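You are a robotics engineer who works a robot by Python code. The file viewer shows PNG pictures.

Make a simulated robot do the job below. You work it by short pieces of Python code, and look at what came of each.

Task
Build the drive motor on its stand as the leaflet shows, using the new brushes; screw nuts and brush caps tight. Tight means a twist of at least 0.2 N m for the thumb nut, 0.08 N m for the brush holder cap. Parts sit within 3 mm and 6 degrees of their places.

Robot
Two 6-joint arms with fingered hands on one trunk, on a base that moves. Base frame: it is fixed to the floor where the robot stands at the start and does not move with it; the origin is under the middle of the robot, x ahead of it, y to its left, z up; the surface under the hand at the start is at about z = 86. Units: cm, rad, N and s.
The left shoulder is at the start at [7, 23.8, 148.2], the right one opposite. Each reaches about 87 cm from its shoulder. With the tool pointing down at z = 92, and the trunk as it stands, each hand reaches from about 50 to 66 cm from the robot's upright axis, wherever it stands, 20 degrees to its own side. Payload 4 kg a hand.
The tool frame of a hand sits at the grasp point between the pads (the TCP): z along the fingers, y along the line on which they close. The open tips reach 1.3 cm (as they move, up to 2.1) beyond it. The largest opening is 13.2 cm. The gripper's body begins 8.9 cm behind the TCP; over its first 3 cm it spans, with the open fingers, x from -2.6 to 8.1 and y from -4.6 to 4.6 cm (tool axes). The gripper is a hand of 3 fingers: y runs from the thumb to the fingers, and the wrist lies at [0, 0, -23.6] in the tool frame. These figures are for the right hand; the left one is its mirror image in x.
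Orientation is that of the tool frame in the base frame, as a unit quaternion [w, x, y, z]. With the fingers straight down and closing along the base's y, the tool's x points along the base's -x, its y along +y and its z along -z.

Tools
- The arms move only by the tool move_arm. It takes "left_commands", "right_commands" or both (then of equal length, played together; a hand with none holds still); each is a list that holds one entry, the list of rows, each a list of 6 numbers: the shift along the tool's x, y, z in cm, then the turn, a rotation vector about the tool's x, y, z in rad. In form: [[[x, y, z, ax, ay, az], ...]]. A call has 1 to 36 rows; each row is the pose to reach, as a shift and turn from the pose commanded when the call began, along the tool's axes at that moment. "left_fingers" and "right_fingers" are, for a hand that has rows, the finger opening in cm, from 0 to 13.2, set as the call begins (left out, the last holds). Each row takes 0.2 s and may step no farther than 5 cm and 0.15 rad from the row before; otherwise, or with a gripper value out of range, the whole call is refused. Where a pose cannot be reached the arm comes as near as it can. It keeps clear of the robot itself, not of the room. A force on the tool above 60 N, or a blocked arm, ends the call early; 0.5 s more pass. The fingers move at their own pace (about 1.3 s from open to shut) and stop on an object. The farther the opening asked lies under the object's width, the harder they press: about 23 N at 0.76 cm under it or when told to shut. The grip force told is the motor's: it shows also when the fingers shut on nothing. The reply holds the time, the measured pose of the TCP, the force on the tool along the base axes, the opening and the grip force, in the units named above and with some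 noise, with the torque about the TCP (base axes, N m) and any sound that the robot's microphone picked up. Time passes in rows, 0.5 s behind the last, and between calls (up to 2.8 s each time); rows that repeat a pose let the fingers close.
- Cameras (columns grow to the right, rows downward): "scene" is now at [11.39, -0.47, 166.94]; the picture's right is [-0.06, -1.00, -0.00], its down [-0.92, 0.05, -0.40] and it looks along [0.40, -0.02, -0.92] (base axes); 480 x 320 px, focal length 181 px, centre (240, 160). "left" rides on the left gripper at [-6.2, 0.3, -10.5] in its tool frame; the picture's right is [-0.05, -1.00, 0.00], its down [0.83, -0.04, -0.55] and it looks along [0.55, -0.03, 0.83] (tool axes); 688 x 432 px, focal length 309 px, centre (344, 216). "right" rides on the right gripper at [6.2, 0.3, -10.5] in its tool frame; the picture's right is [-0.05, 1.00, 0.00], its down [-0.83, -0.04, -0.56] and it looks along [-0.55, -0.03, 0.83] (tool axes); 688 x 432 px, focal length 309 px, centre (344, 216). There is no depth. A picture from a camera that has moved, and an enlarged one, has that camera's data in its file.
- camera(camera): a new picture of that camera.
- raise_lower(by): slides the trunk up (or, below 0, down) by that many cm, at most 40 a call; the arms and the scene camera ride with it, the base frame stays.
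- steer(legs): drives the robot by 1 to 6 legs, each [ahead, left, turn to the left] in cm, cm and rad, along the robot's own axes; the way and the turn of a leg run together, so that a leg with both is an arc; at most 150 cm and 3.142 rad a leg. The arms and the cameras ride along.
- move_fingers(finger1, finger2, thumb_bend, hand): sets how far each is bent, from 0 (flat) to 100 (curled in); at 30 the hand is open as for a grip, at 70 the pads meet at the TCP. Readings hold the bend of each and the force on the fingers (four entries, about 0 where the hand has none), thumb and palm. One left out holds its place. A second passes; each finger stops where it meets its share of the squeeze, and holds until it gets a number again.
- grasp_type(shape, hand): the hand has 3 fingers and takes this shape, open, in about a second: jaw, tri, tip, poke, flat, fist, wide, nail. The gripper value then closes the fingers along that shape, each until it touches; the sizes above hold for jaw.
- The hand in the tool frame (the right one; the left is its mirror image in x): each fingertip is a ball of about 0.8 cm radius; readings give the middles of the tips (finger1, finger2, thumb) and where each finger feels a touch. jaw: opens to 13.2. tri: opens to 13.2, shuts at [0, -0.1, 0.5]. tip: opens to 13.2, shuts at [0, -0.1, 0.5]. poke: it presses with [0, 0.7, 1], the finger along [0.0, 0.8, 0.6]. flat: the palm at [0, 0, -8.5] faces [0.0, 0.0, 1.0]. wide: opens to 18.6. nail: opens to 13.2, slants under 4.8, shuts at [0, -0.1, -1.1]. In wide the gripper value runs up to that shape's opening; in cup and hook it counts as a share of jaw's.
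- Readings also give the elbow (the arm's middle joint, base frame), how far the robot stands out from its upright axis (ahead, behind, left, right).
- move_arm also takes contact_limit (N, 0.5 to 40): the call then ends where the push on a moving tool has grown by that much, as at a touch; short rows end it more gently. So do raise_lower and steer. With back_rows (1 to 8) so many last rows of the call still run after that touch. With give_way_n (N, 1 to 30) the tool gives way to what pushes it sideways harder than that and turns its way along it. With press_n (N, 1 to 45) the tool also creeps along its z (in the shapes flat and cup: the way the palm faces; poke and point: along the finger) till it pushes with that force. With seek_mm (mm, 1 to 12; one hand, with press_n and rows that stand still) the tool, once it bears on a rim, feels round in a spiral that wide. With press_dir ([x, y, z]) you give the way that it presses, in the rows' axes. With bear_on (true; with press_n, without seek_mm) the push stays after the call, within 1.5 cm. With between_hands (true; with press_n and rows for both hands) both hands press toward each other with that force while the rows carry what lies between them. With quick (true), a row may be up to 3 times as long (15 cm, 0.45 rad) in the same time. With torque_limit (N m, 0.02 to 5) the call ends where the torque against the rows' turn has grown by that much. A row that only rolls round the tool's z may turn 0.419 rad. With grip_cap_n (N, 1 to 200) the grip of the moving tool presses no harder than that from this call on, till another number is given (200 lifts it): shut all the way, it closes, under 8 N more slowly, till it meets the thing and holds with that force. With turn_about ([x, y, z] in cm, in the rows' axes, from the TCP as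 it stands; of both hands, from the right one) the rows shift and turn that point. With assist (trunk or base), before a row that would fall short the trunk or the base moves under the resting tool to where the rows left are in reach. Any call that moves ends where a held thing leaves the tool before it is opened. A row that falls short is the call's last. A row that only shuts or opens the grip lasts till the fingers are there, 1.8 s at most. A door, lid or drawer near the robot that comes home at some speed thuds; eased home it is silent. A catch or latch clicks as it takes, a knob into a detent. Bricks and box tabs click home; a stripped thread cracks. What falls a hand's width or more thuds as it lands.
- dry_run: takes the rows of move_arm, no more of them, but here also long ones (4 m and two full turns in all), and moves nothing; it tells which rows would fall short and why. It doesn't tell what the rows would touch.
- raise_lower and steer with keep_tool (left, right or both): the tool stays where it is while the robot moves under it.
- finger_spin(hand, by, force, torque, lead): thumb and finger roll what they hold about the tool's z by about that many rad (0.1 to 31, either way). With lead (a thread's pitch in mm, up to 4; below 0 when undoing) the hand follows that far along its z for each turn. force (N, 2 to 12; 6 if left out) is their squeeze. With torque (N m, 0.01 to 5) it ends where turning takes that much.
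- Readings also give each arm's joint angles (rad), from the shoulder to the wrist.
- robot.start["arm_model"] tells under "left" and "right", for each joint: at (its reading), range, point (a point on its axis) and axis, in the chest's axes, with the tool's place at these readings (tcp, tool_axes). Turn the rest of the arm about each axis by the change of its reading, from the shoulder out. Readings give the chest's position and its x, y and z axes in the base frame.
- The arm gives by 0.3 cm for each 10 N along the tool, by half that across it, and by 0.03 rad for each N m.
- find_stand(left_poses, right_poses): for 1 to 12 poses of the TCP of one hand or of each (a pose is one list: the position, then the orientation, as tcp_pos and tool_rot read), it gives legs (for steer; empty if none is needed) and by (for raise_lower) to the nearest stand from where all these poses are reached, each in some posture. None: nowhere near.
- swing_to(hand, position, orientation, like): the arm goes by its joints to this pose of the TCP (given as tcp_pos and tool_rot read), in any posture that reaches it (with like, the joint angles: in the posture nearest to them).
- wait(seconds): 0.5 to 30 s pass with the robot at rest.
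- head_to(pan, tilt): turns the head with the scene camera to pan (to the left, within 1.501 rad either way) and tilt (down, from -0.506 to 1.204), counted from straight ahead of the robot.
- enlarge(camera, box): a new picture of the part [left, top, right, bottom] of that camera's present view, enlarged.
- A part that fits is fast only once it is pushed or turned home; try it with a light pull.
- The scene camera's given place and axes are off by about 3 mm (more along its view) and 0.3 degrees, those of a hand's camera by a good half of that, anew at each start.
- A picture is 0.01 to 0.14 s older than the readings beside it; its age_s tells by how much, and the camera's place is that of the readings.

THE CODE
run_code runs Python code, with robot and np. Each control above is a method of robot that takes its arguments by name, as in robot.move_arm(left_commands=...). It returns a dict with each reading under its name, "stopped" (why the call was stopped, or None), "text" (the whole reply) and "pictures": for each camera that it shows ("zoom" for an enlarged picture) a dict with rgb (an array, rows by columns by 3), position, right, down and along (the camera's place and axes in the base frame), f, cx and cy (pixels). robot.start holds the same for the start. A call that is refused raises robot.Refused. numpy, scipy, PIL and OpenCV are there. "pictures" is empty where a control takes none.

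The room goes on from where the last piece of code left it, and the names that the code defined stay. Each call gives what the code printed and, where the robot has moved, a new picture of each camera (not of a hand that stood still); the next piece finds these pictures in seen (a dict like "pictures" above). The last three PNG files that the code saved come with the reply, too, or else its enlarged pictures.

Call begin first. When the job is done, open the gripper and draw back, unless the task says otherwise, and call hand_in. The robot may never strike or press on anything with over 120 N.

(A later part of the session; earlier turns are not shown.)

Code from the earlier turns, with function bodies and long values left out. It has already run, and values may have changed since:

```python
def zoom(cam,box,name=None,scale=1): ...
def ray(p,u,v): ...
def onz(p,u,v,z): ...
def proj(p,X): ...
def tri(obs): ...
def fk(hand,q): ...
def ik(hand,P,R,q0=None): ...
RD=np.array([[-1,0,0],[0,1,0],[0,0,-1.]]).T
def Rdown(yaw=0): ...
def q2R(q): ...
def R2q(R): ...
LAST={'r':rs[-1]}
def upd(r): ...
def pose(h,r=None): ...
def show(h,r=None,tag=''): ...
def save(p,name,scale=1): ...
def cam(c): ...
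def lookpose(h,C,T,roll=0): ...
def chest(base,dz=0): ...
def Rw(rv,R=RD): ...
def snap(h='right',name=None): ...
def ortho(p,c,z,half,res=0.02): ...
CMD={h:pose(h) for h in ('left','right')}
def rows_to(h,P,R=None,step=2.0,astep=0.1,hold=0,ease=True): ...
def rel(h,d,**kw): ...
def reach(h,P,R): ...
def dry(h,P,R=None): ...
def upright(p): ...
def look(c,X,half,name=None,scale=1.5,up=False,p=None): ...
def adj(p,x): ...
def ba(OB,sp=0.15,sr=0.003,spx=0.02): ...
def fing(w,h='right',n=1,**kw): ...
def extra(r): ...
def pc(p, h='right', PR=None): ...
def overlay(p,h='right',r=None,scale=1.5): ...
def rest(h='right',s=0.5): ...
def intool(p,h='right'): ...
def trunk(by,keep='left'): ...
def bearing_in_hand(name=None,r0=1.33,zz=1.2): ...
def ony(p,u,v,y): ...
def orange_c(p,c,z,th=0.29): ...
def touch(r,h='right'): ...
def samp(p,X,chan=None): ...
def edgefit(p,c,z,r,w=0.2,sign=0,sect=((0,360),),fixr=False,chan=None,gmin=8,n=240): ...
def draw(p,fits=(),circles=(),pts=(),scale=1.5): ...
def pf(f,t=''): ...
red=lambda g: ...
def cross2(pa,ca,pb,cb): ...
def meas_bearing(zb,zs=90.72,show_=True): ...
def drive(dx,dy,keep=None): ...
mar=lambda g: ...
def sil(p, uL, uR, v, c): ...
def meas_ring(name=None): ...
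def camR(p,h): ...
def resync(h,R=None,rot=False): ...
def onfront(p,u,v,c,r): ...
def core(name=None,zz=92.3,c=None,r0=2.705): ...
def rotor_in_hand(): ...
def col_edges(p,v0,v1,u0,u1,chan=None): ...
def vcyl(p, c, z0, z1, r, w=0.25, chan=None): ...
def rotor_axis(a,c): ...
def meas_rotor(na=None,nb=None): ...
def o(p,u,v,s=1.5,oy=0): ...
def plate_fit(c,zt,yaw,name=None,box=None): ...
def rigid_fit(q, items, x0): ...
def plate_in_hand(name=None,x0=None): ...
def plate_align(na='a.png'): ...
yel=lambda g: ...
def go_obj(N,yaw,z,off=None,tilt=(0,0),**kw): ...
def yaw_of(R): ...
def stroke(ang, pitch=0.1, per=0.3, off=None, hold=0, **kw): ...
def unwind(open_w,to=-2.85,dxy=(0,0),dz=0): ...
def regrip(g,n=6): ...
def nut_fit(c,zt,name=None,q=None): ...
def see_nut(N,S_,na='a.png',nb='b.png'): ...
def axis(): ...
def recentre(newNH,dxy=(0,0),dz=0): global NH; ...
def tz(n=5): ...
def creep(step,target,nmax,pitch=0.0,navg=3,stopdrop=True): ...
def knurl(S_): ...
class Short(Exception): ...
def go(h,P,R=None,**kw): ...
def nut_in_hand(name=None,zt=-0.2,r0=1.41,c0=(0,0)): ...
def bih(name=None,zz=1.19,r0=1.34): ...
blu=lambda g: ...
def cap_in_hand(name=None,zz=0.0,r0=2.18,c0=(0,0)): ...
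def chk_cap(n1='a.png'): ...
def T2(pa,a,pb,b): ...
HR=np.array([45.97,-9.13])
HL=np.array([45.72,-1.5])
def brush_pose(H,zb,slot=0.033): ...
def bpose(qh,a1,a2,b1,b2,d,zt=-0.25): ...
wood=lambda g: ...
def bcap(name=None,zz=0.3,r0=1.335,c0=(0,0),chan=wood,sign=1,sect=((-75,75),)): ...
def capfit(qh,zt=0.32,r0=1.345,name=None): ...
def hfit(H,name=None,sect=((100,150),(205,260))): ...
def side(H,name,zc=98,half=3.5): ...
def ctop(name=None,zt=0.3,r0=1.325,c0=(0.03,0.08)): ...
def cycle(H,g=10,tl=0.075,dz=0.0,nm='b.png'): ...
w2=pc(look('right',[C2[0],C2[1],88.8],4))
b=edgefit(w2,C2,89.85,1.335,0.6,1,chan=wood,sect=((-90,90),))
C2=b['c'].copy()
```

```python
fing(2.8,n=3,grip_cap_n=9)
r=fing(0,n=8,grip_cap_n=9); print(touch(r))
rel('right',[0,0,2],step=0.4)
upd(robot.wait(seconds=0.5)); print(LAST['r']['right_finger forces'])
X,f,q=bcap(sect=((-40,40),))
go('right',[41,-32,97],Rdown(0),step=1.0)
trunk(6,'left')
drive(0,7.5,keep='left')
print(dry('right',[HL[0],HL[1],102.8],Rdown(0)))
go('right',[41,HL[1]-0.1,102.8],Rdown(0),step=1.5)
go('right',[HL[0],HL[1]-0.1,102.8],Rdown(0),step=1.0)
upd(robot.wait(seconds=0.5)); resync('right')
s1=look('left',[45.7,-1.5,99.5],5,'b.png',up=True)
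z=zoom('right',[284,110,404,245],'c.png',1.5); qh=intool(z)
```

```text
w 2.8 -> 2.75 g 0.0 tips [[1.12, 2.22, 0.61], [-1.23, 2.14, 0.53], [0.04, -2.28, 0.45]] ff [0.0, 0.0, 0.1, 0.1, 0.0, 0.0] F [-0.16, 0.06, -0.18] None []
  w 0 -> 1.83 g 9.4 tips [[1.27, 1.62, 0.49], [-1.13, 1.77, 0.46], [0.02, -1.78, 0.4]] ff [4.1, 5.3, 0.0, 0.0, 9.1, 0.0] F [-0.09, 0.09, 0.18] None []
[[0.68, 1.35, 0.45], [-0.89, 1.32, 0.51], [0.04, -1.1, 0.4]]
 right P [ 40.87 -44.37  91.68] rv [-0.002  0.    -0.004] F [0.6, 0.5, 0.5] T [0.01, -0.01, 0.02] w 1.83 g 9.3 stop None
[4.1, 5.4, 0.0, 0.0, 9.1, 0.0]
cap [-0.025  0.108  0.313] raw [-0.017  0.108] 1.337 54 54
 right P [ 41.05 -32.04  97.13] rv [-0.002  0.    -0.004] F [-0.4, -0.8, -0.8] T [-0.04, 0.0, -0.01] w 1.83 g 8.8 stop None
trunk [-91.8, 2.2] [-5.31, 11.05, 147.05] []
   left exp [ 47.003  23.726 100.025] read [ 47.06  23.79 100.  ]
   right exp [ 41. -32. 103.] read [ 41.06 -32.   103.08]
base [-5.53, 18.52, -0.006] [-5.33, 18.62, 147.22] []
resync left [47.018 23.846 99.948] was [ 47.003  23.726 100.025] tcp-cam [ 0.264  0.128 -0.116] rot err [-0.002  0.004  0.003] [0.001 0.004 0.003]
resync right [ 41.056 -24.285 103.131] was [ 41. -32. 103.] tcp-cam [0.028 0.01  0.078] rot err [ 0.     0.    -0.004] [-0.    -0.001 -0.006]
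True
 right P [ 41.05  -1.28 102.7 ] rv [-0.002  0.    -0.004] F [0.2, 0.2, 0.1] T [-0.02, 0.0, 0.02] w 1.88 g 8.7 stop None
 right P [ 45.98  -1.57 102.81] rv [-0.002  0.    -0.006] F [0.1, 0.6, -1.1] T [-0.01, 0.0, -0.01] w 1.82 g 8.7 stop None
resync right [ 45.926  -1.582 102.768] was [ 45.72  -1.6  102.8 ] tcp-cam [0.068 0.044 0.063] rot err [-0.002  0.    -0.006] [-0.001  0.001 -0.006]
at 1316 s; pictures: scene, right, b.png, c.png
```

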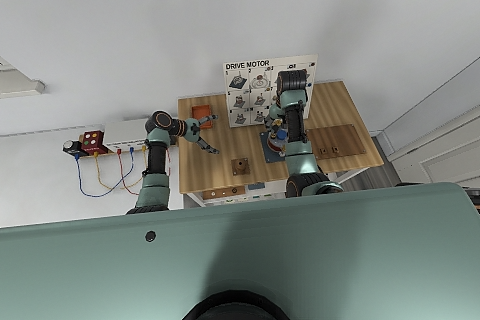

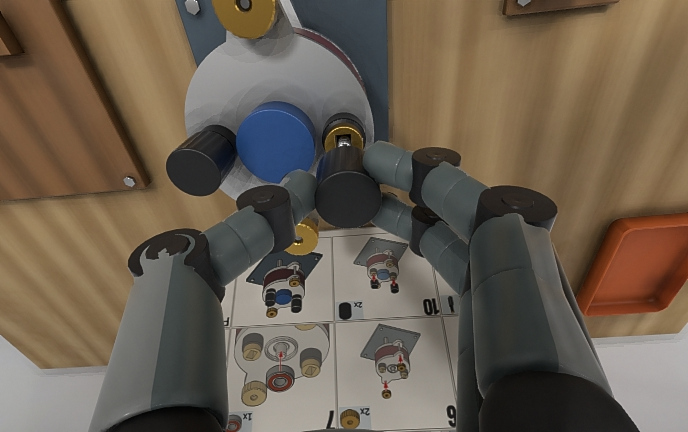

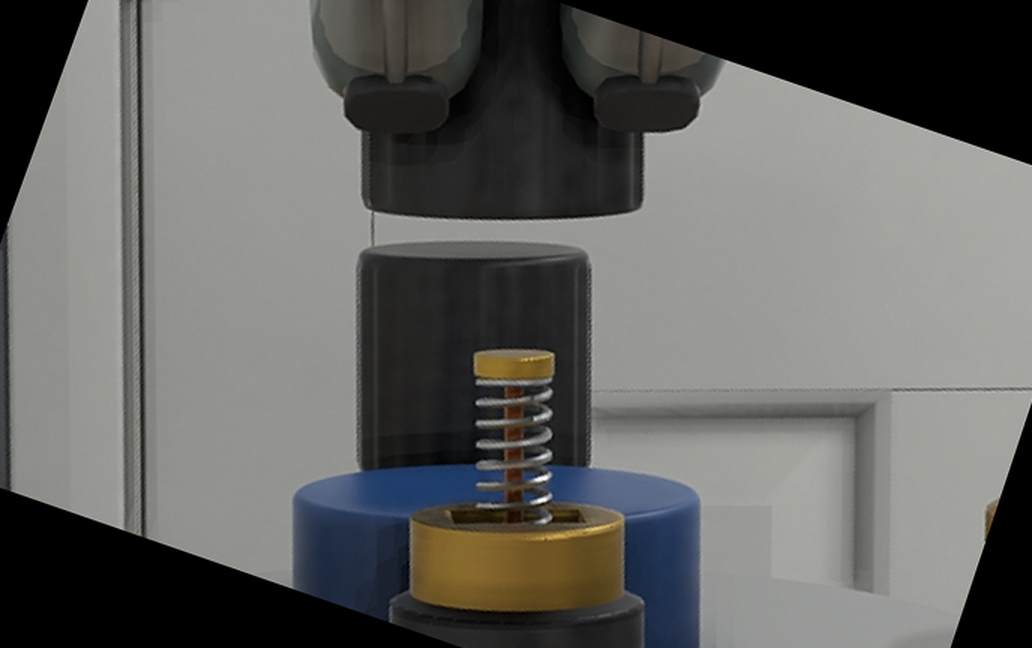

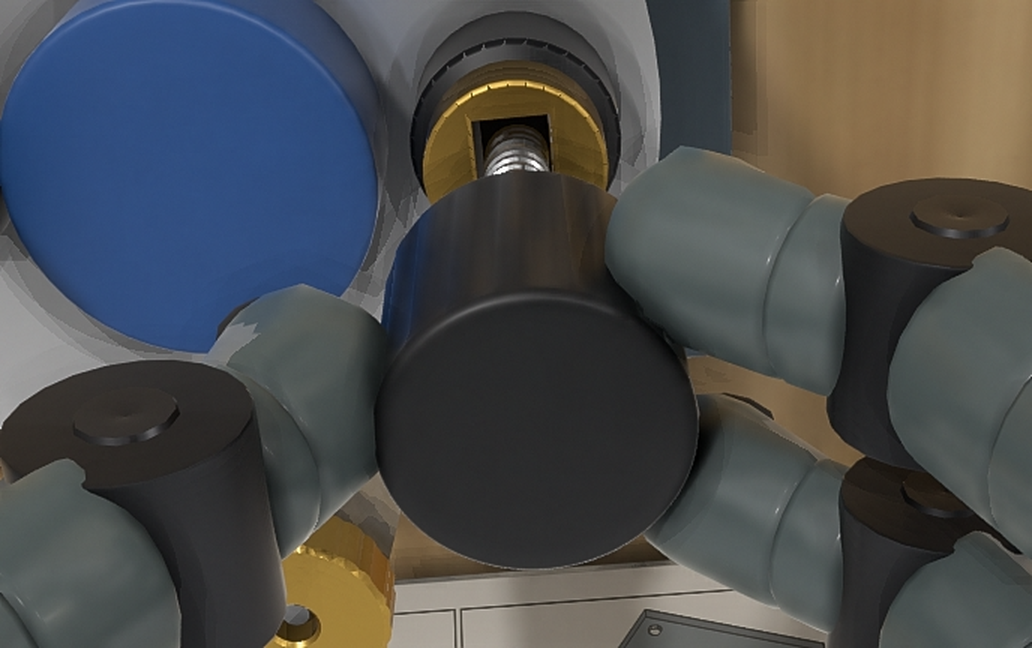

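```python
ft=edgefit(qh,[0.0,0.12],0.3,1.33,0.2,1,sect=((-50,40),(-85,-60)),gmin=6); pf(ft,'top')
zh=97.2-CMD['right'][0][2]
fh=edgefit(qh,[-0.15,0.0],zh,1.065,0.3,-1,chan=yel,sect=((85,140),(220,280)),fixr=True); pf(fh,'holder')
NH=np.array([-0.02,0.125,0])
d=np.array([-0.14,fh['c'][1]-NH[1],0]); print(d)
rel('right',d+[0,0,-1.0],step=0.4,contact_limit=2)
rel('right',[0,0,-1.7],step=0.2,contact_limit=1.5)
upd(robot.wait(seconds=0.5)); print(LAST['r']['right_mean force'],CMD['right'][0])
s1=side(HL,'b.png')
z=zoom('right',[294,105,394,200],'a.png',1.5); q=intool(z)
```

```text
top (array([-0.004,  0.108]), np.float64(1.301), 0.3, 69, 71, 0.004)
holder (array([-0.078, -0.023]), 1.065, np.float64(-5.568440884356605), 69, 77, 0.011)
[-0.14  -0.148  0.   ]
 right P [ 45.7   -1.74 101.78] rv [-0.002  0.    -0.006] F [-0.3, 0.0, -0.4] T [0.05, -0.02, -0.01] w 1.77 g 8.9 stop None
 right P [ 45.68  -1.7  100.1 ] rv [-0.002  0.    -0.006] F [-0.3, 0.7, 0.8] T [-0.01, 0.02, 0.0] w 1.77 g 8.9 stop None
[-0.27, -0.16, 0.21] [ 45.786  -1.73  100.068]
at 1320 s; pictures: scene, right, b.png, a.png
```

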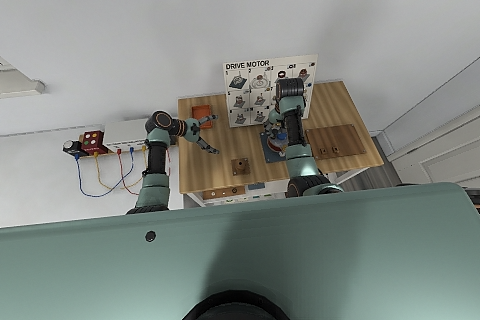

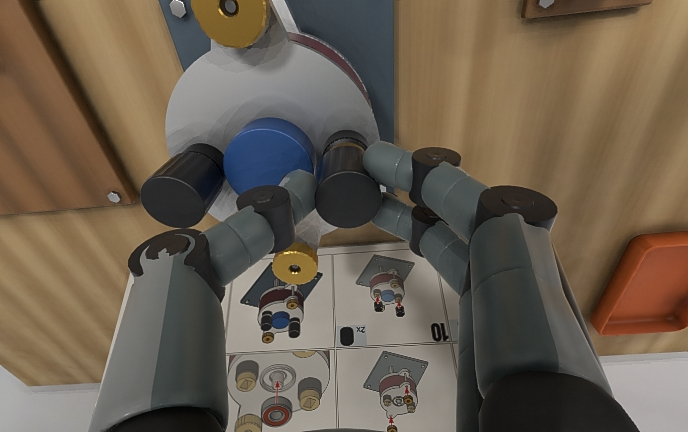

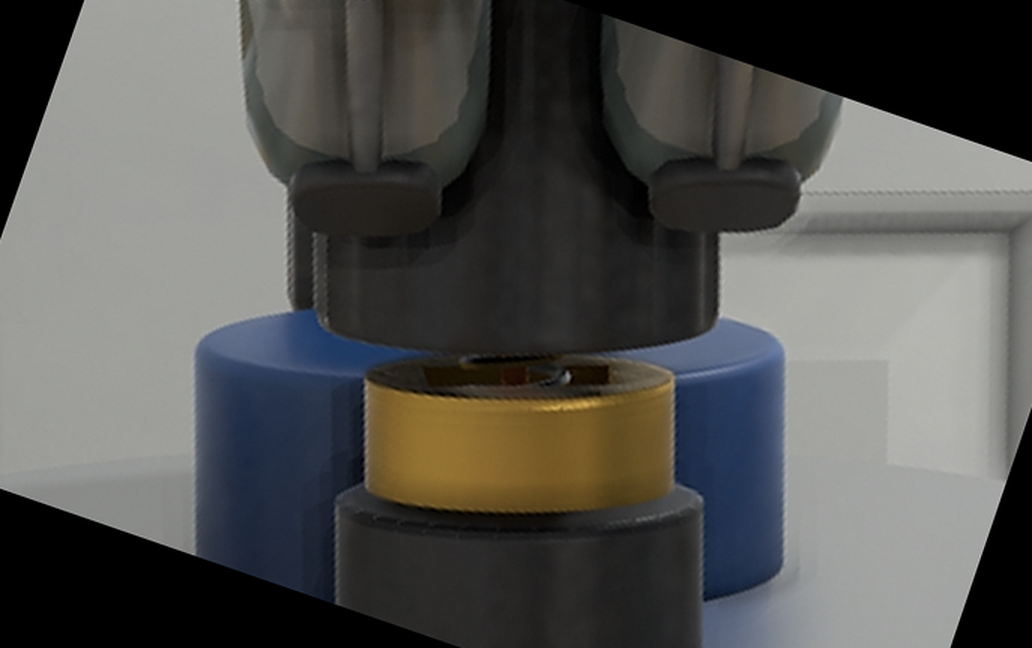

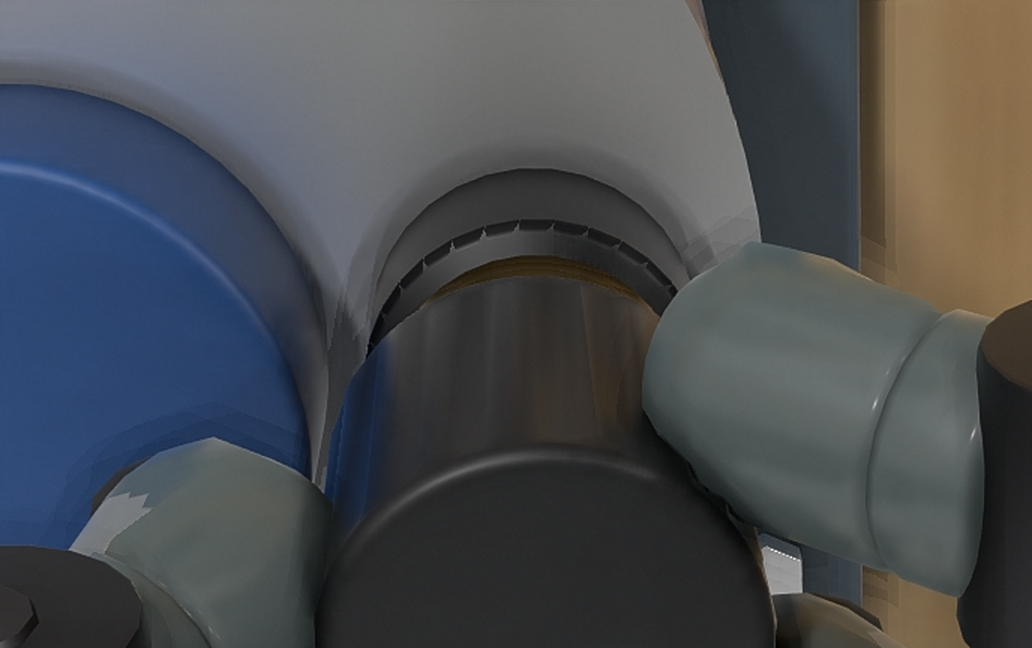

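```python
r=rel('right',[0,0,-0.9],step=0.075,contact_limit=2.0)
upd(robot.wait(seconds=0.5)); print('  ',LAST['r']['right_mean force'],CMD['right'][0])
s1=side(HL,'a.png')
r=stroke(1.5,pitch=0,per=0.12,press_n=3,torque_limit=0.1)
print(r['right_finger forces'],r['right_wrist_torque'])
s1=side(HL,'b.png')
if not r['stopped']:
    r=stroke(2.8,pitch=0,per=0.12,press_n=2.5,torque_limit=0.1)
    print(r['right_finger forces'],r['right_wrist_torque'])
    s1=side(HL,'c.png')
```

```text
right P [45.72 -1.67 99.77] rv [ 0.     0.    -0.006] F [0.6, 0.0, -0.8] T [0.01, -0.01, -0.01] w 1.76 g 9.5 stop stopped in row 12 (right hand): the force on the tool changed by as much as was asked; the commanded pose now lies on the row's line, as far along as the tool got
   [0.29, 0.33, 0.25] [45.786 -1.73  99.77 ]
 right P [45.67 -1.45 99.47] rv [ 0.    -0.002 -1.506] F [-0.2, 3.3, 2.9] T [0.0, 0.0, 0.0] w 1.8 g 9.2 stop None
    turned 1.5 q7 -0.063 []
[6.6, 5.5, 0.1, 0.0, 9.1, 0.0] [0.0, 0.0, 0.0]
 right P [46.   -1.57 99.22] rv [-0.002  0.     1.975] F [4.1, -1.2, 1.5] T [0.03, -0.03, -0.01] w 1.91 g 9.3 stop None
    turned 2.8 q7 2.742 []
[4.4, 4.8, 0.0, 0.1, 10.3, 0.0] [0.03, -0.03, -0.01]
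at 1332 s; pictures: scene, right, a.png, b.png, c.png
```

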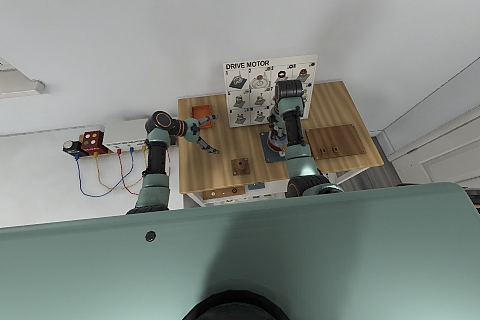

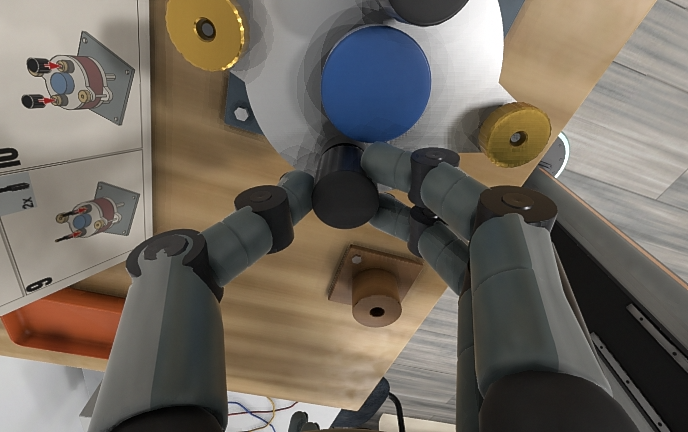

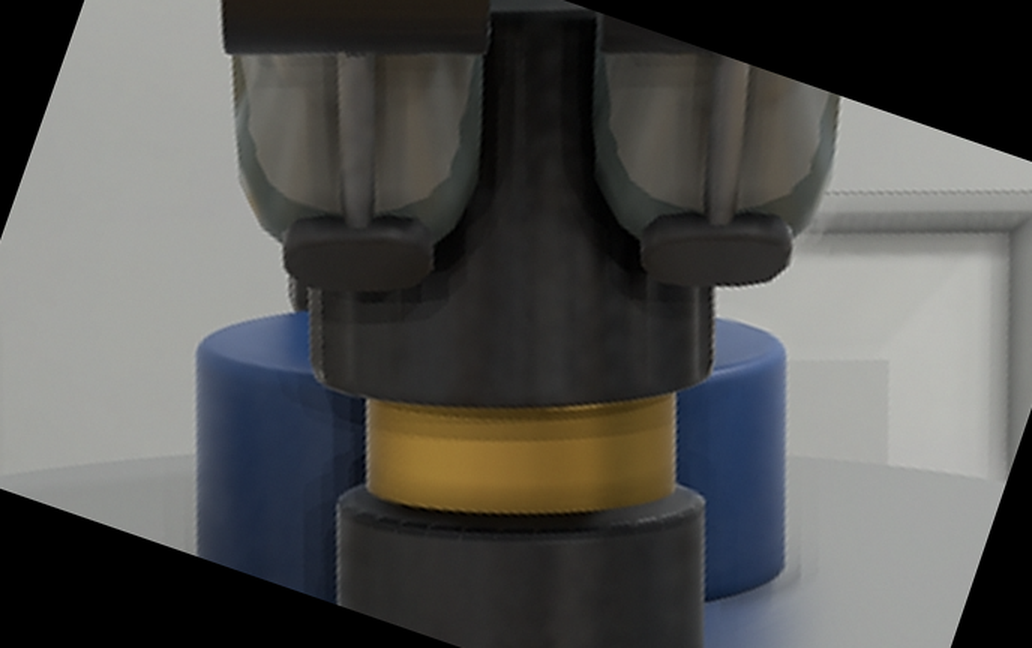

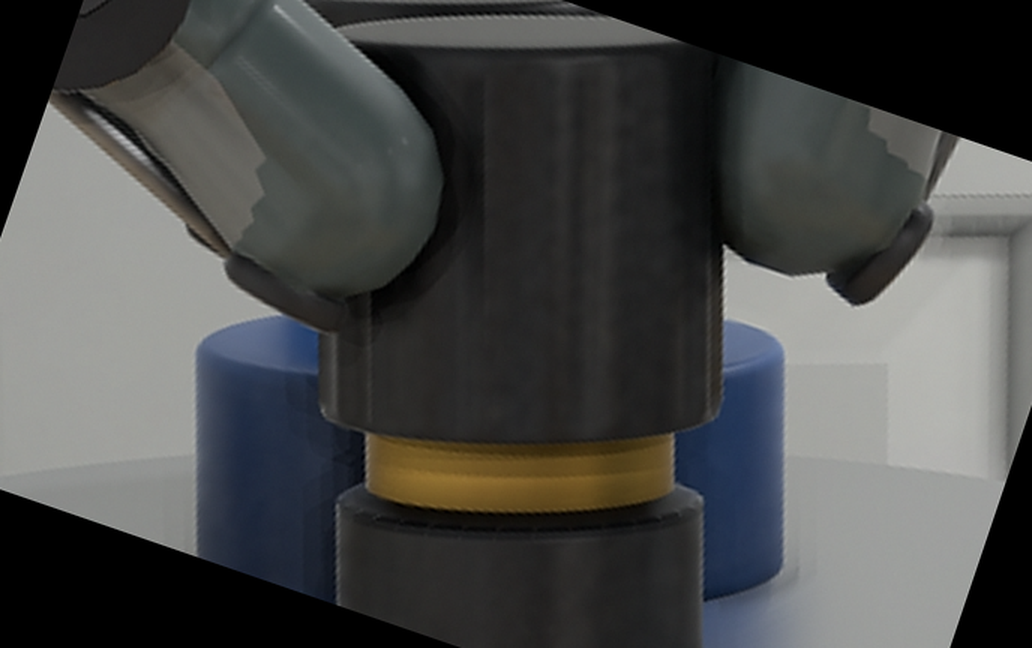

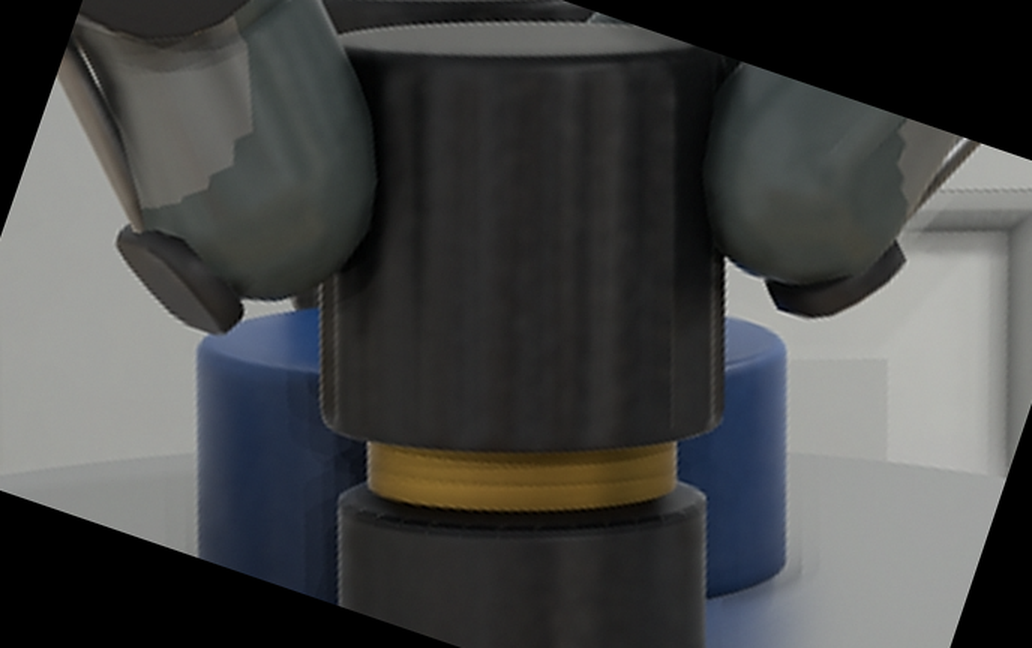

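```python
def cycle(H,g=10,tl=0.075,dz=0.0,nm='b.png',zt=0.35):
    unwind(3.4,to=-2.8,dz=dz)
    upd(robot.wait(seconds=0.5))
    X,f=ctop('a.png',zt=zt,r0=1.335)
    B=CMD['right'][1]@RD.T
    d=np.r_[f['c']-NH[:2],0]; print('off',d)
    if f['n']>90 and np.linalg.norm(d)<0.5: rel('right',B@d,step=0.1,quiet=True)
    regrip(g,n=7)
    for k in range(2):
        r=stroke(2.8,pitch=0.15,per=0.12,torque_limit=tl)
        print(r['right_finger forces'],r['right_wrist_torque'])
        if r['stopped']: break
    tz(3)
    side(H,nm)
    return r
NH=np.array([0.04,0.09,0])
r=cycle(HL,zt=0.4)
```

```text
w 3.4 -> 3.31 g 0.0 tips [[1.16, 2.52, 0.52], [-1.2, 2.51, 0.49], [-0.06, -2.67, 0.41]] ff [0.1, 0.0, 0.0, 0.0, 0.1, 0.0] F [0.14, -0.1, 0.25] None []
 right P [45.81 -1.51 99.25] rv [-0.002 -0.004  1.24 ] F [0.8, -0.3, 0.1] T [-0.01, -0.03, 0.01] w 3.31 g 0.0 stop None
    turned -5.54 q7 -2.808 []
cap top [ 0.006 -0.075  0.426] raw [ 0.022 -0.075] 1.338 127 127
off [-0.018 -0.165  0.   ]
  w 0 -> 1.85 g 8.5 tips [[1.24, 1.77, 0.5], [-1.13, 1.77, 0.47], [0.05, -1.84, 0.39]] ff [3.4, 4.7, 0.1, 0.1, 9.2, 0.0] F [0.65, -0.33, -0.06] None []
    touch [[0.78, 1.2, 0.49], [-0.76, 1.27, 0.48], [-0.16, -1.24, 0.36]]
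 right P [45.67 -1.38 99.14] rv [ 0.002  0.004 -1.565] F [-2.4, 1.8, -0.2] T [0.01, 0.04, -0.02] w 1.79 g 9.8 stop None
    turned 2.8 q7 0.002 []
[4.6, 4.5, 0.1, 0.0, 10.4, 0.0] [0.01, 0.04, -0.02]
 right P [46.06 -1.45 99.12] rv [-0.007 -0.002  1.922] F [0.3, 2.7, -0.1] T [0.02, 0.03, 0.02] w 1.8 g 9.5 stop None
    turned 2.8 q7 2.796 []
[4.4, 5.8, 0.0, 0.0, 9.4, 0.0] [0.02, 0.03, 0.02]
    Tz [-0.01, -0.03, 0.0] -0.013 g 10.1 F [0.1, 2.45, -0.72] []
at 1353 s; pictures: scene, right, a.png, b.png
```

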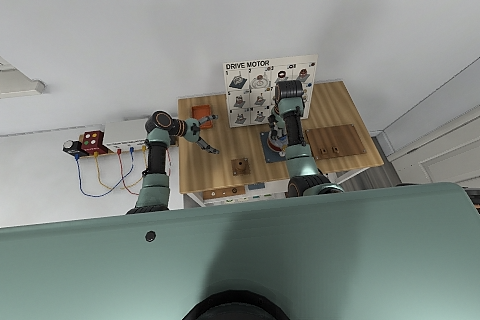

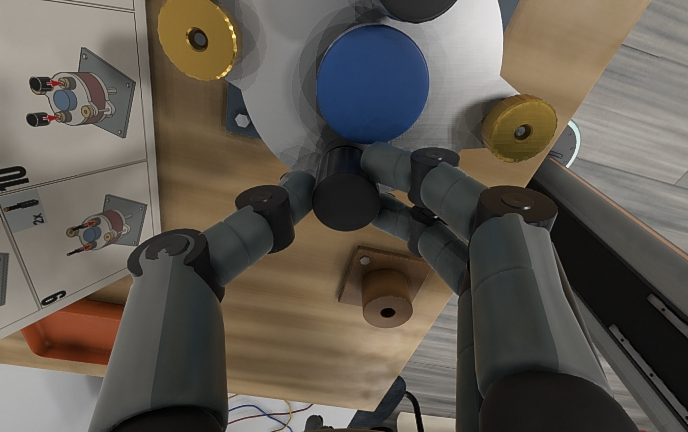

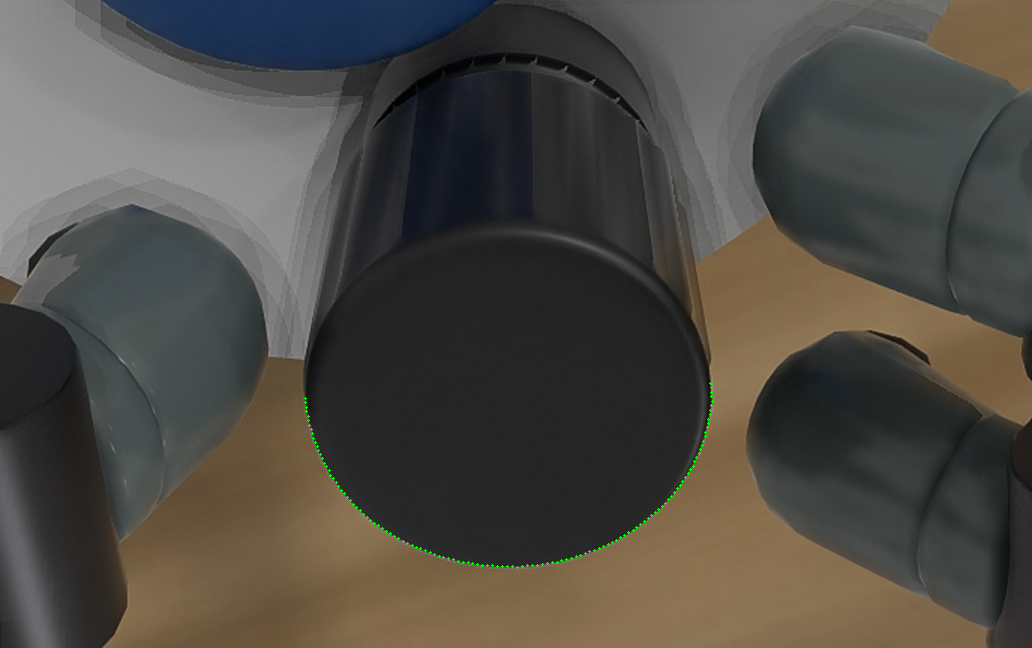

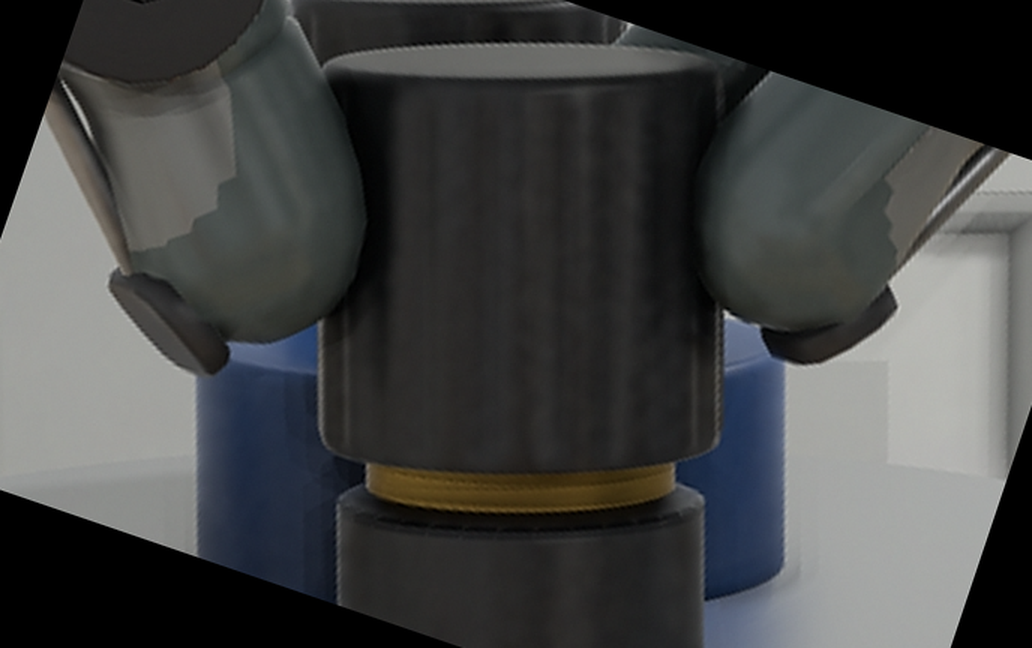

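```python
r=cycle(HL,zt=0.35)
```

```text
w 3.4 -> 3.26 g 0.0 tips [[1.18, 2.32, 0.46], [-1.18, 2.46, 0.51], [-0.04, -2.59, 0.41]] ff [0.0, 0.0, 0.0, 0.0, 0.1, 0.1] F [0.02, 0.62, 0.05] None []
 right P [45.92 -1.71 99.11] rv [-0.002 -0.004  1.235] F [0.2, 0.3, -0.4] T [-0.02, -0.03, 0.01] w 3.26 g 0.0 stop None
    turned -5.6 q7 -2.801 []
cap top [0.004 0.173 0.455] raw [0.068 0.172] 1.349 124 124
off [0.028 0.082 0.   ]
  w 0 -> 1.78 g 10.6 tips [[1.22, 1.68, 0.47], [-1.16, 1.7, 0.41], [0.04, -1.81, 0.34]] ff [4.4, 4.0, 0.0, 0.0, 10.5, 0.0] F [1.29, -0.2, -0.06] None []
    touch [[0.78, 1.24, 0.43], [-0.71, 1.36, 0.53], [0.1, -1.2, 0.55]]
 right P [45.63 -1.58 98.9 ] rv [-0.009  0.002 -1.565] F [-2.9, 0.4, 0.0] T [0.01, 0.01, 0.07] w 1.87 g 10.2 stop None
    turned 2.8 q7 -0.002 []
[5.4, 4.0, 0.1, 0.0, 11.3, 0.1] [0.01, 0.01, 0.07]
 right P [46.   -1.49 98.91] rv [-0.005  0.     1.919] F [2.5, 2.8, -0.3] T [0.0, -0.02, -0.01] w 1.8 g 10.1 stop None
    turned 2.8 q7 2.8 []
[5.1, 4.4, 0.1, 0.0, 10.9, 0.0] [0.0, -0.02, -0.01]
    Tz [0.01, 0.0, 0.04] 0.017 g 9.6 F [1.95, 2.0, 0.13] []
at 1373 s; pictures: scene, a.png, b.png
```

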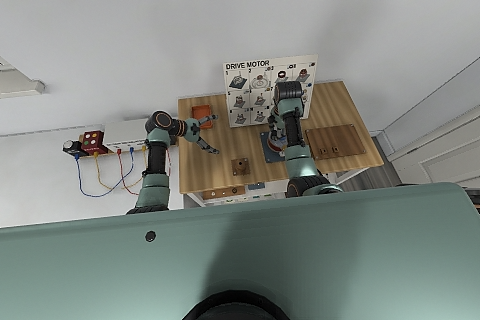

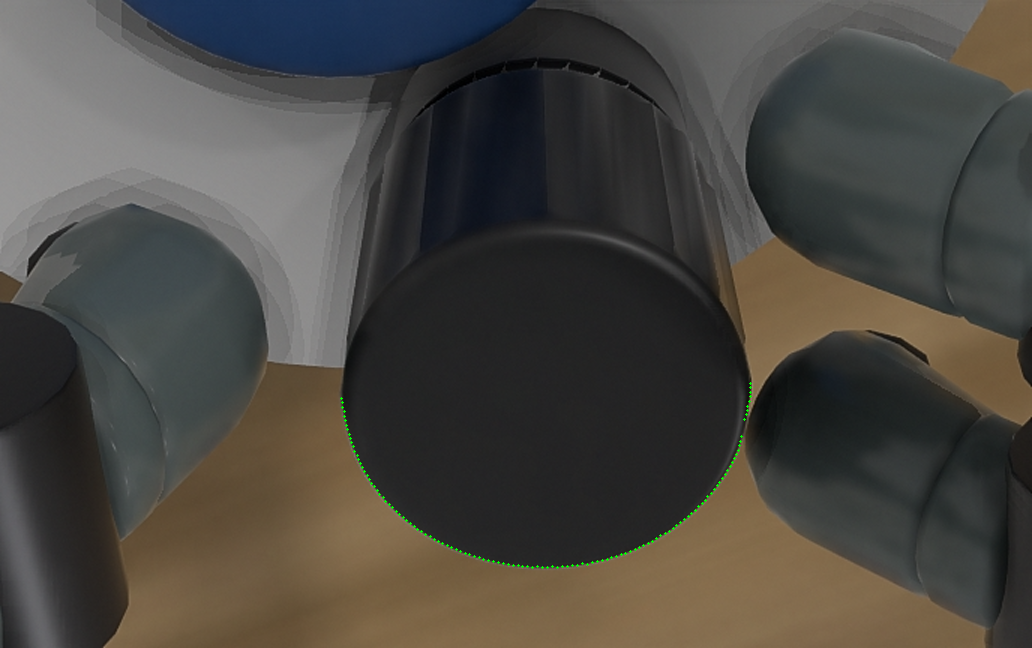

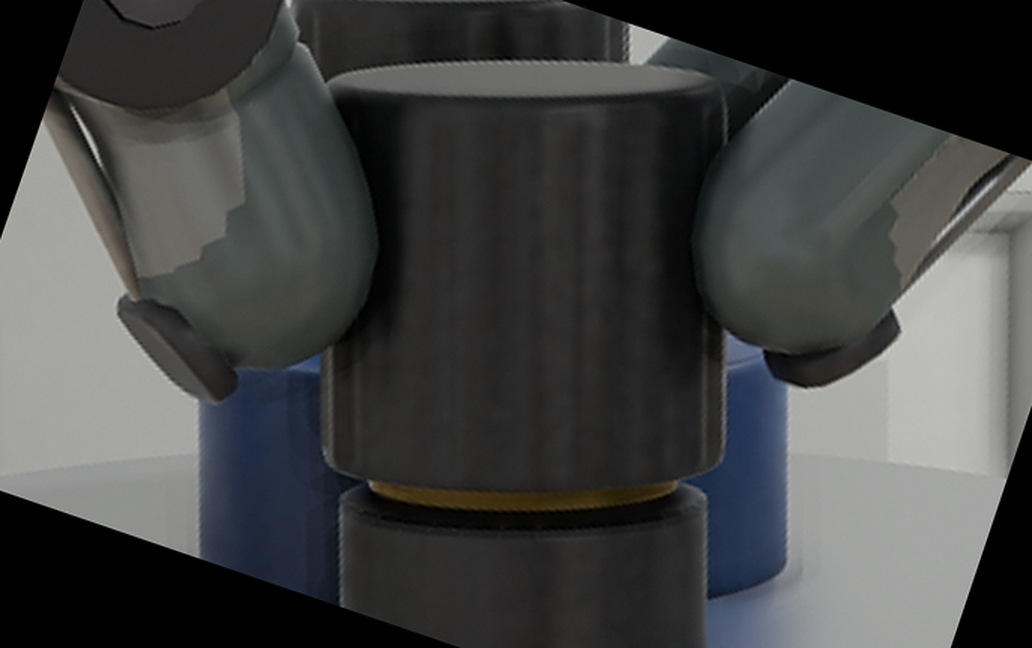

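```python
unwind(3.4,to=-1.6)
upd(robot.wait(seconds=0.5))
X,f=ctop('a.png',zt=0.42,r0=1.335)
B=CMD['right'][1]@RD.T
d=np.r_[f['c']-NH[:2],0]; print('off',d)
if f['n']>80 and np.linalg.norm(d)<0.5: rel('right',B@d,step=0.1,quiet=True)
regrip(15,n=9)
tz(3)
h=creep(0.07,0.065,16,pitch=0.15,navg=3)
s1=side(HL,'b.png')
```

```text
w 3.4 -> 3.6 g 0.1 tips [[1.16, 2.42, 0.51], [-1.15, 2.47, 0.44], [0.06, -2.65, 0.4]] ff [0.1, 0.0, 0.1, 0.1, 0.0, 0.0] F [0.62, 0.59, -0.34] None []
 right P [45.72 -1.71 98.76] rv [0.    0.002 0.032] F [-0.8, 0.2, -0.3] T [0.01, 0.02, 0.01] w 3.6 g 0.1 stop None
    turned -4.4 q7 -1.597 []
cap top [0.029 0.079 0.413] raw [0.024 0.08 ] 1.334 126 126
off [-0.016 -0.01   0.   ]
  w 0 -> 2.01 g 10.5 tips [[1.24, 1.5, 0.49], [-1.2, 1.64, 0.51], [0.01, -1.9, 0.36]] ff [5.0, 4.9, 0.1, 0.0, 8.5, 0.0] F [-0.32, 0.47, -0.03] None []
    touch [[0.87, 1.07, 0.47], [-0.85, 1.34, 0.52], [-0.14, -1.21, 0.32]]
    Tz [0.0, -0.01, -0.01] -0.007 g 10.3 F [-1.03, 0.62, 0.29] []
0 q7 -1.525 Tz [0.02, 0.01, -0.01] 0.007 g 11.0 F [-0.71, -0.02, -0.2] None []
1 q7 -1.459 Tz [0.08, 0.05, 0.03] 0.053 g 10.8 F [-0.65, 0.13, -0.1] None []
2 q7 -1.388 Tz [0.1, 0.03, 0.06] 0.063 g 15.3 F [-0.77, -0.08, -0.04] None []
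3 q7 -1.319 Tz [0.06, 0.08, 0.1] 0.08 g 15.1 F [-0.95, 2.27, 0.01] None []
at 1389 s; pictures: scene, right, a.png, b.png
```

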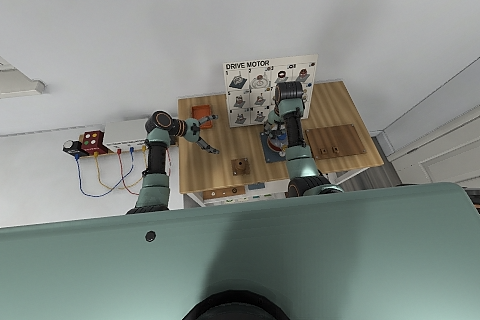

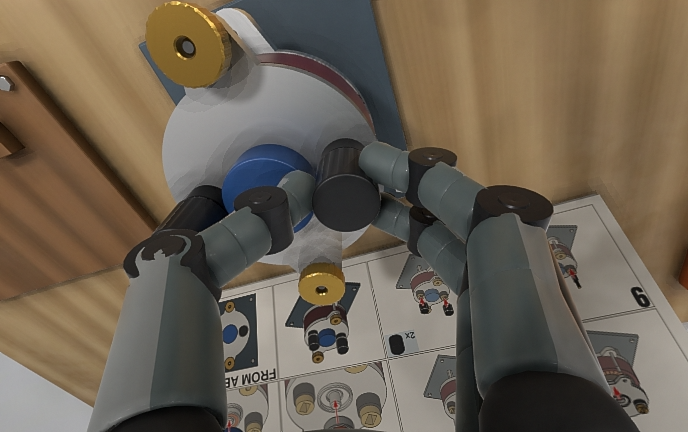

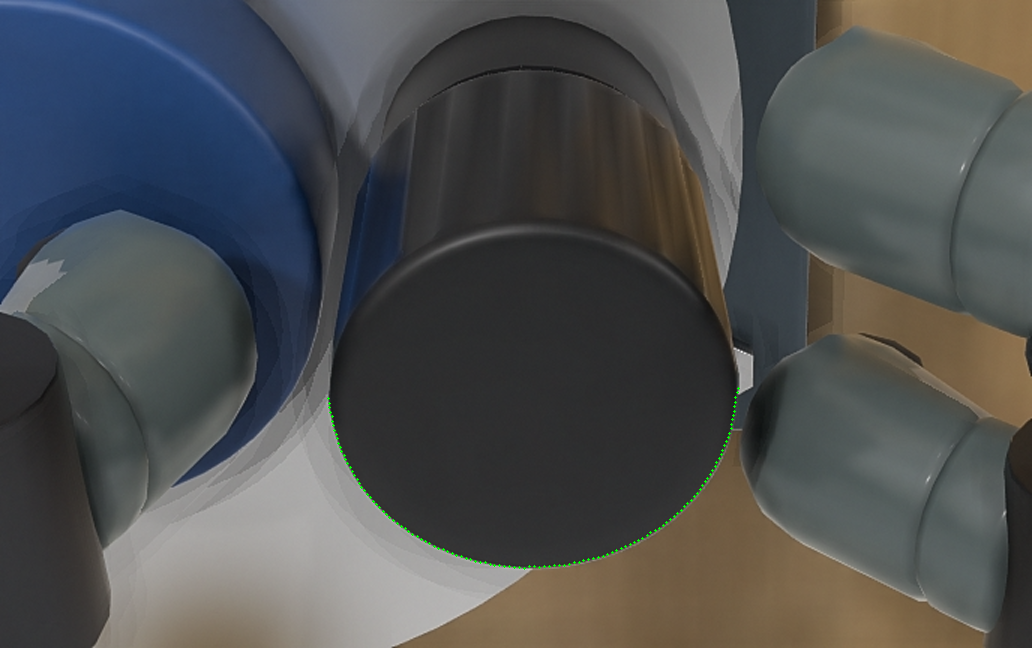

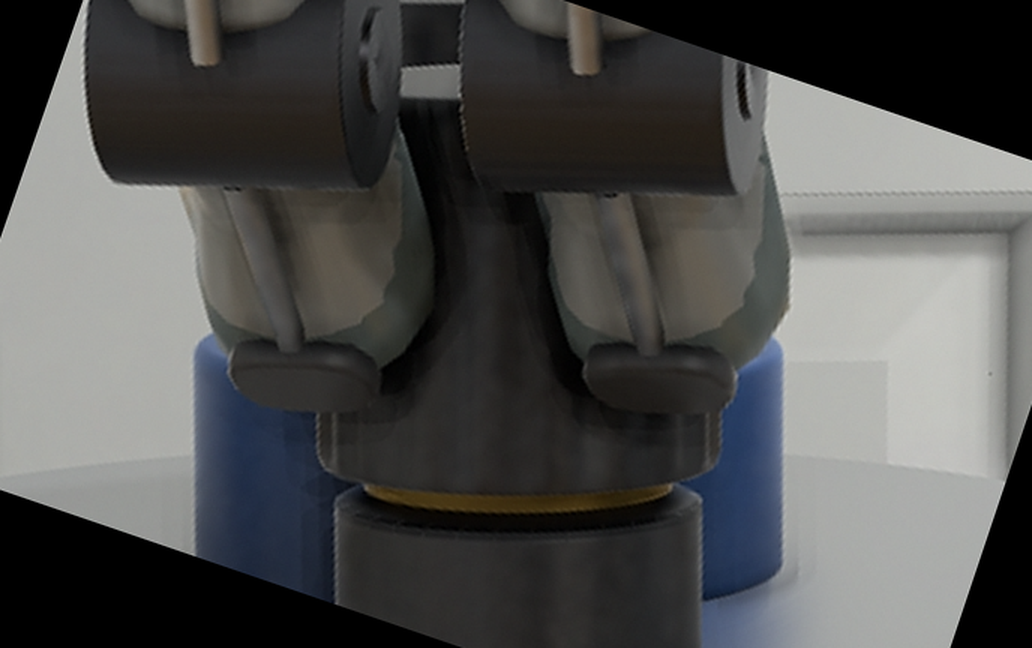

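```python
h=creep(0.05,0.128,10,pitch=0.15,navg=6)
tz(6)
```

```text
0 q7 -1.272 Tz [0.09, 0.06, 0.07, 0.07, 0.06, 0.07] 0.07 g 14.5 F [-0.91, 2.8, 0.04] None []
1 q7 -1.222 Tz [0.08, 0.1, 0.06, 0.12, 0.1, 0.07] 0.088 g 14.6 F [-0.55, 2.72, -0.07] None []
2 q7 -1.173 Tz [0.11, 0.11, 0.09, 0.11, 0.13, 0.07] 0.103 g 15.1 F [-0.23, 2.62, -0.16] None []
3 q7 -1.121 Tz [0.12, 0.12, 0.09, 0.15, 0.1, 0.15] 0.122 g 15.1 F [-0.8, 2.1, -0.07] None []
4 q7 -1.072 Tz [0.14, 0.13, 0.15, 0.18, 0.15, 0.15] 0.15 g 15.5 F [-0.72, 2.4, 0.09] None []
    Tz [0.14, 0.1, 0.14, 0.14, 0.11, 0.16] 0.132 g 15.0 F [-0.63, 1.79, 0.06] []
at 1408 s; pictures: scene, right
```

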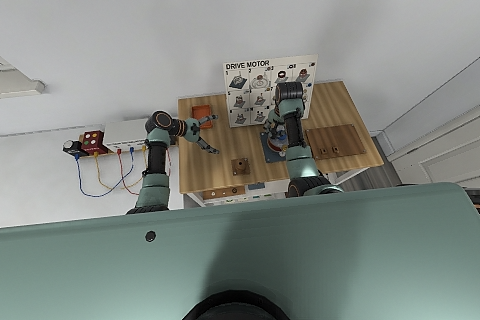

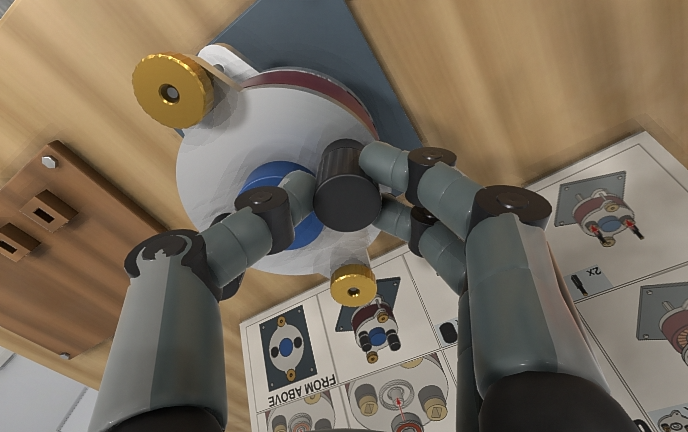

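```python
fing(3.6,n=4)
rel('right',[0,0,4.0],step=0.6)
resync('right')
fing(13.2,n=2)
go('right',[49.5,-5.4,103.3],Rdown(0),step=1.0)
upd(robot.wait(seconds=0.5))
z=look('left',[45.85,-5.4,94],11,'a.png',up=True)
go('right',[40,-5.4,104],Rdown(0),step=1.0)
upd(robot.wait(seconds=0.5))
z=look('right',[45.85,-5.4,96.5],10,'b.png',up=True)
z=zoom('left',[410,120,470,200]); 
zz=side(HL,'c.png',zc=97.2,half=5)
```

```text
w 3.6 -> 3.6 g 0.0 tips [[1.17, 2.54, 0.51], [-1.22, 2.61, 0.59], [0.02, -2.68, 0.47]] ff [0.0, 0.0, 0.1, 0.0, 0.1, 0.0] F [-0.32, 0.98, 0.07] None []
 right P [ 45.71  -1.56 102.95] rv [ 0.002 -0.002 -0.495] F [0.0, -0.6, 0.4] T [0.02, -0.02, -0.03] w 3.6 g 0.0 stop None
resync right [ 45.681  -1.703 102.936] was [ 45.764  -1.624 102.94 ] tcp-cam [0.058 0.205 0.008] rot err [ 0.002 -0.    -0.001] [ 0.004 -0.004 -0.003]
  w 13.2 -> 13.06 g 0.2 tips [[1.15, 7.34, 0.44], [-1.16, 7.41, 0.53], [-0.02, -7.47, 0.43]] ff [0.1, 0.0, 0.0, 0.0, 0.0, 0.0] F [0.08, 0.11, 0.03] None []
 right P [ 49.27  -5.28 103.22] rv [ 0.     0.006 -0.002] F [0.9, -0.2, -0.2] T [0.0, 0.0, 0.02] w 13.06 g 0.0 stop None
 right P [ 41.15  -5.28 103.67] rv [-0.002 -0.004 -0.004] F [0.2, -0.6, 0.2] T [-0.04, 0.02, 0.02] w 13.06 g 0.0 stop None
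    ['right hand out of reach, approached as far as the arm can: row 13 (row 13: joint 5 at its end (1 is at the shoulder); short by 0.6 cm and 0.0 rad)']
Traceback (most recent call last):
  File "code195", line 9, in <module>
    go('right',[40,-5.4,104],Rdown(0),step=1.0)
    ~~^^^^^^^^^^^^^^^^^^^^^^^^^^^^^^^^^^^^^^^^^
  File "code106", line 20, in go
    CMD[h]=pose(h); raise Short(extra(r))
                    ^^^^^^^^^^^^^^^^^^^^^
Short: ['right hand out of reach, approached as far as the arm can: row 13 (row 13: joint 5 at its end (1 is at the shoulder); short by 0.6 cm and 0.0 rad)']
at 1419 s; pictures: scene, right, a.png
```

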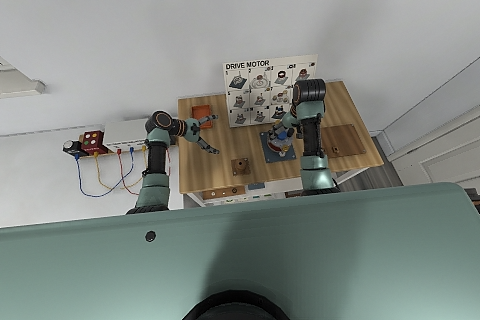

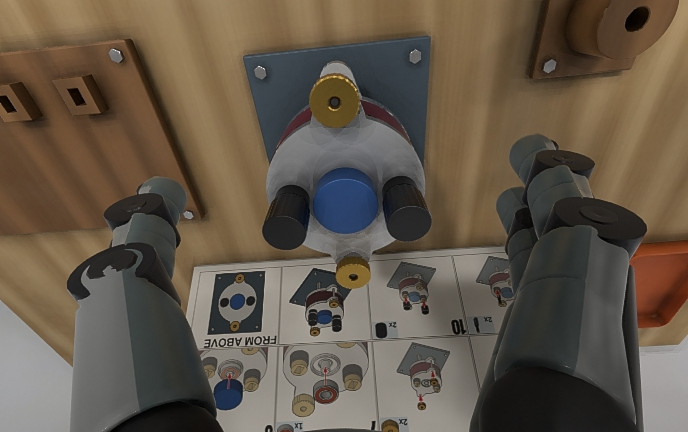

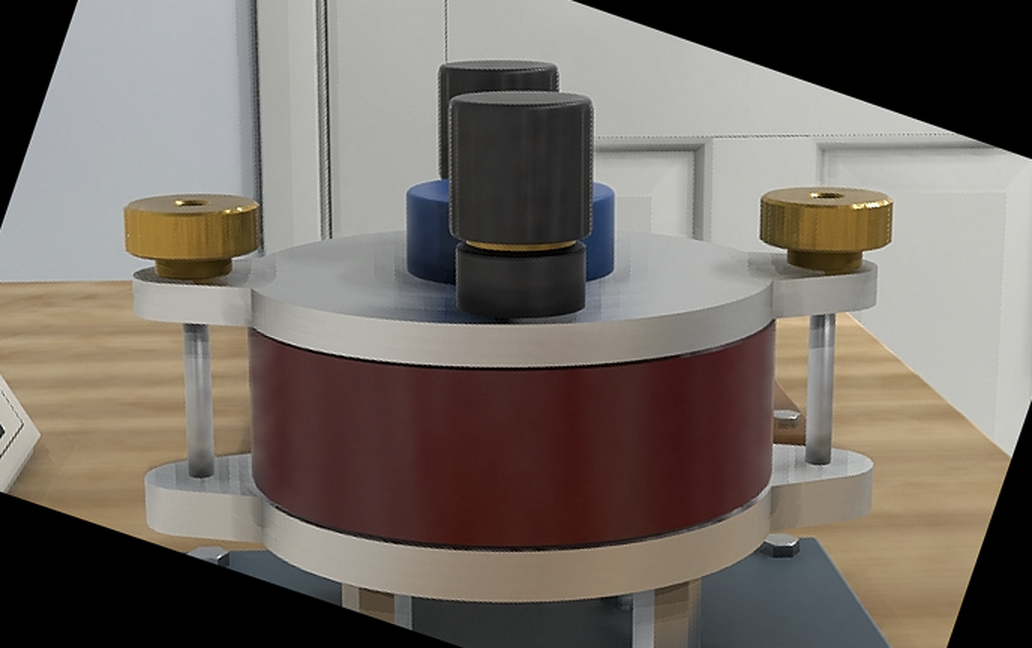

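```python
resync('right')
z=zoom('right',[240,60,450,295]); save(z['rgb'][::-1,::-1],'a.png',1.5); q=z
z=zoom('right',[195,262,375,342]); save(z['rgb'][::-1,::-1],'b.png',1.6)
z=zoom('right',[250,160,440,260]); q=pc(z)
for nm,H in (('R',HR),('L',HL)):
    f=edgefit(q,H,99.4,1.33,0.35,1,sect=((-80,80),),gmin=6); pf(f,nm)
zz=side(HL,'c.png',zc=97.2,half=5)
```

```text
resync right [ 41.012  -5.275 103.723] was [ 41.15  -5.28 103.67] tcp-cam [ 0.017 -0.07  -0.007] rot err [0. 0. 0.] [ 0.001 -0.     0.001]
R (array([45.906, -9.214]), np.float64(1.331), 99.4, 107, 107, 0.005)
L (array([45.631, -1.678]), np.float64(1.328), 99.4, 107, 107, 0.005)
at 1420 s; pictures: scene, a.png, b.png, c.png
```

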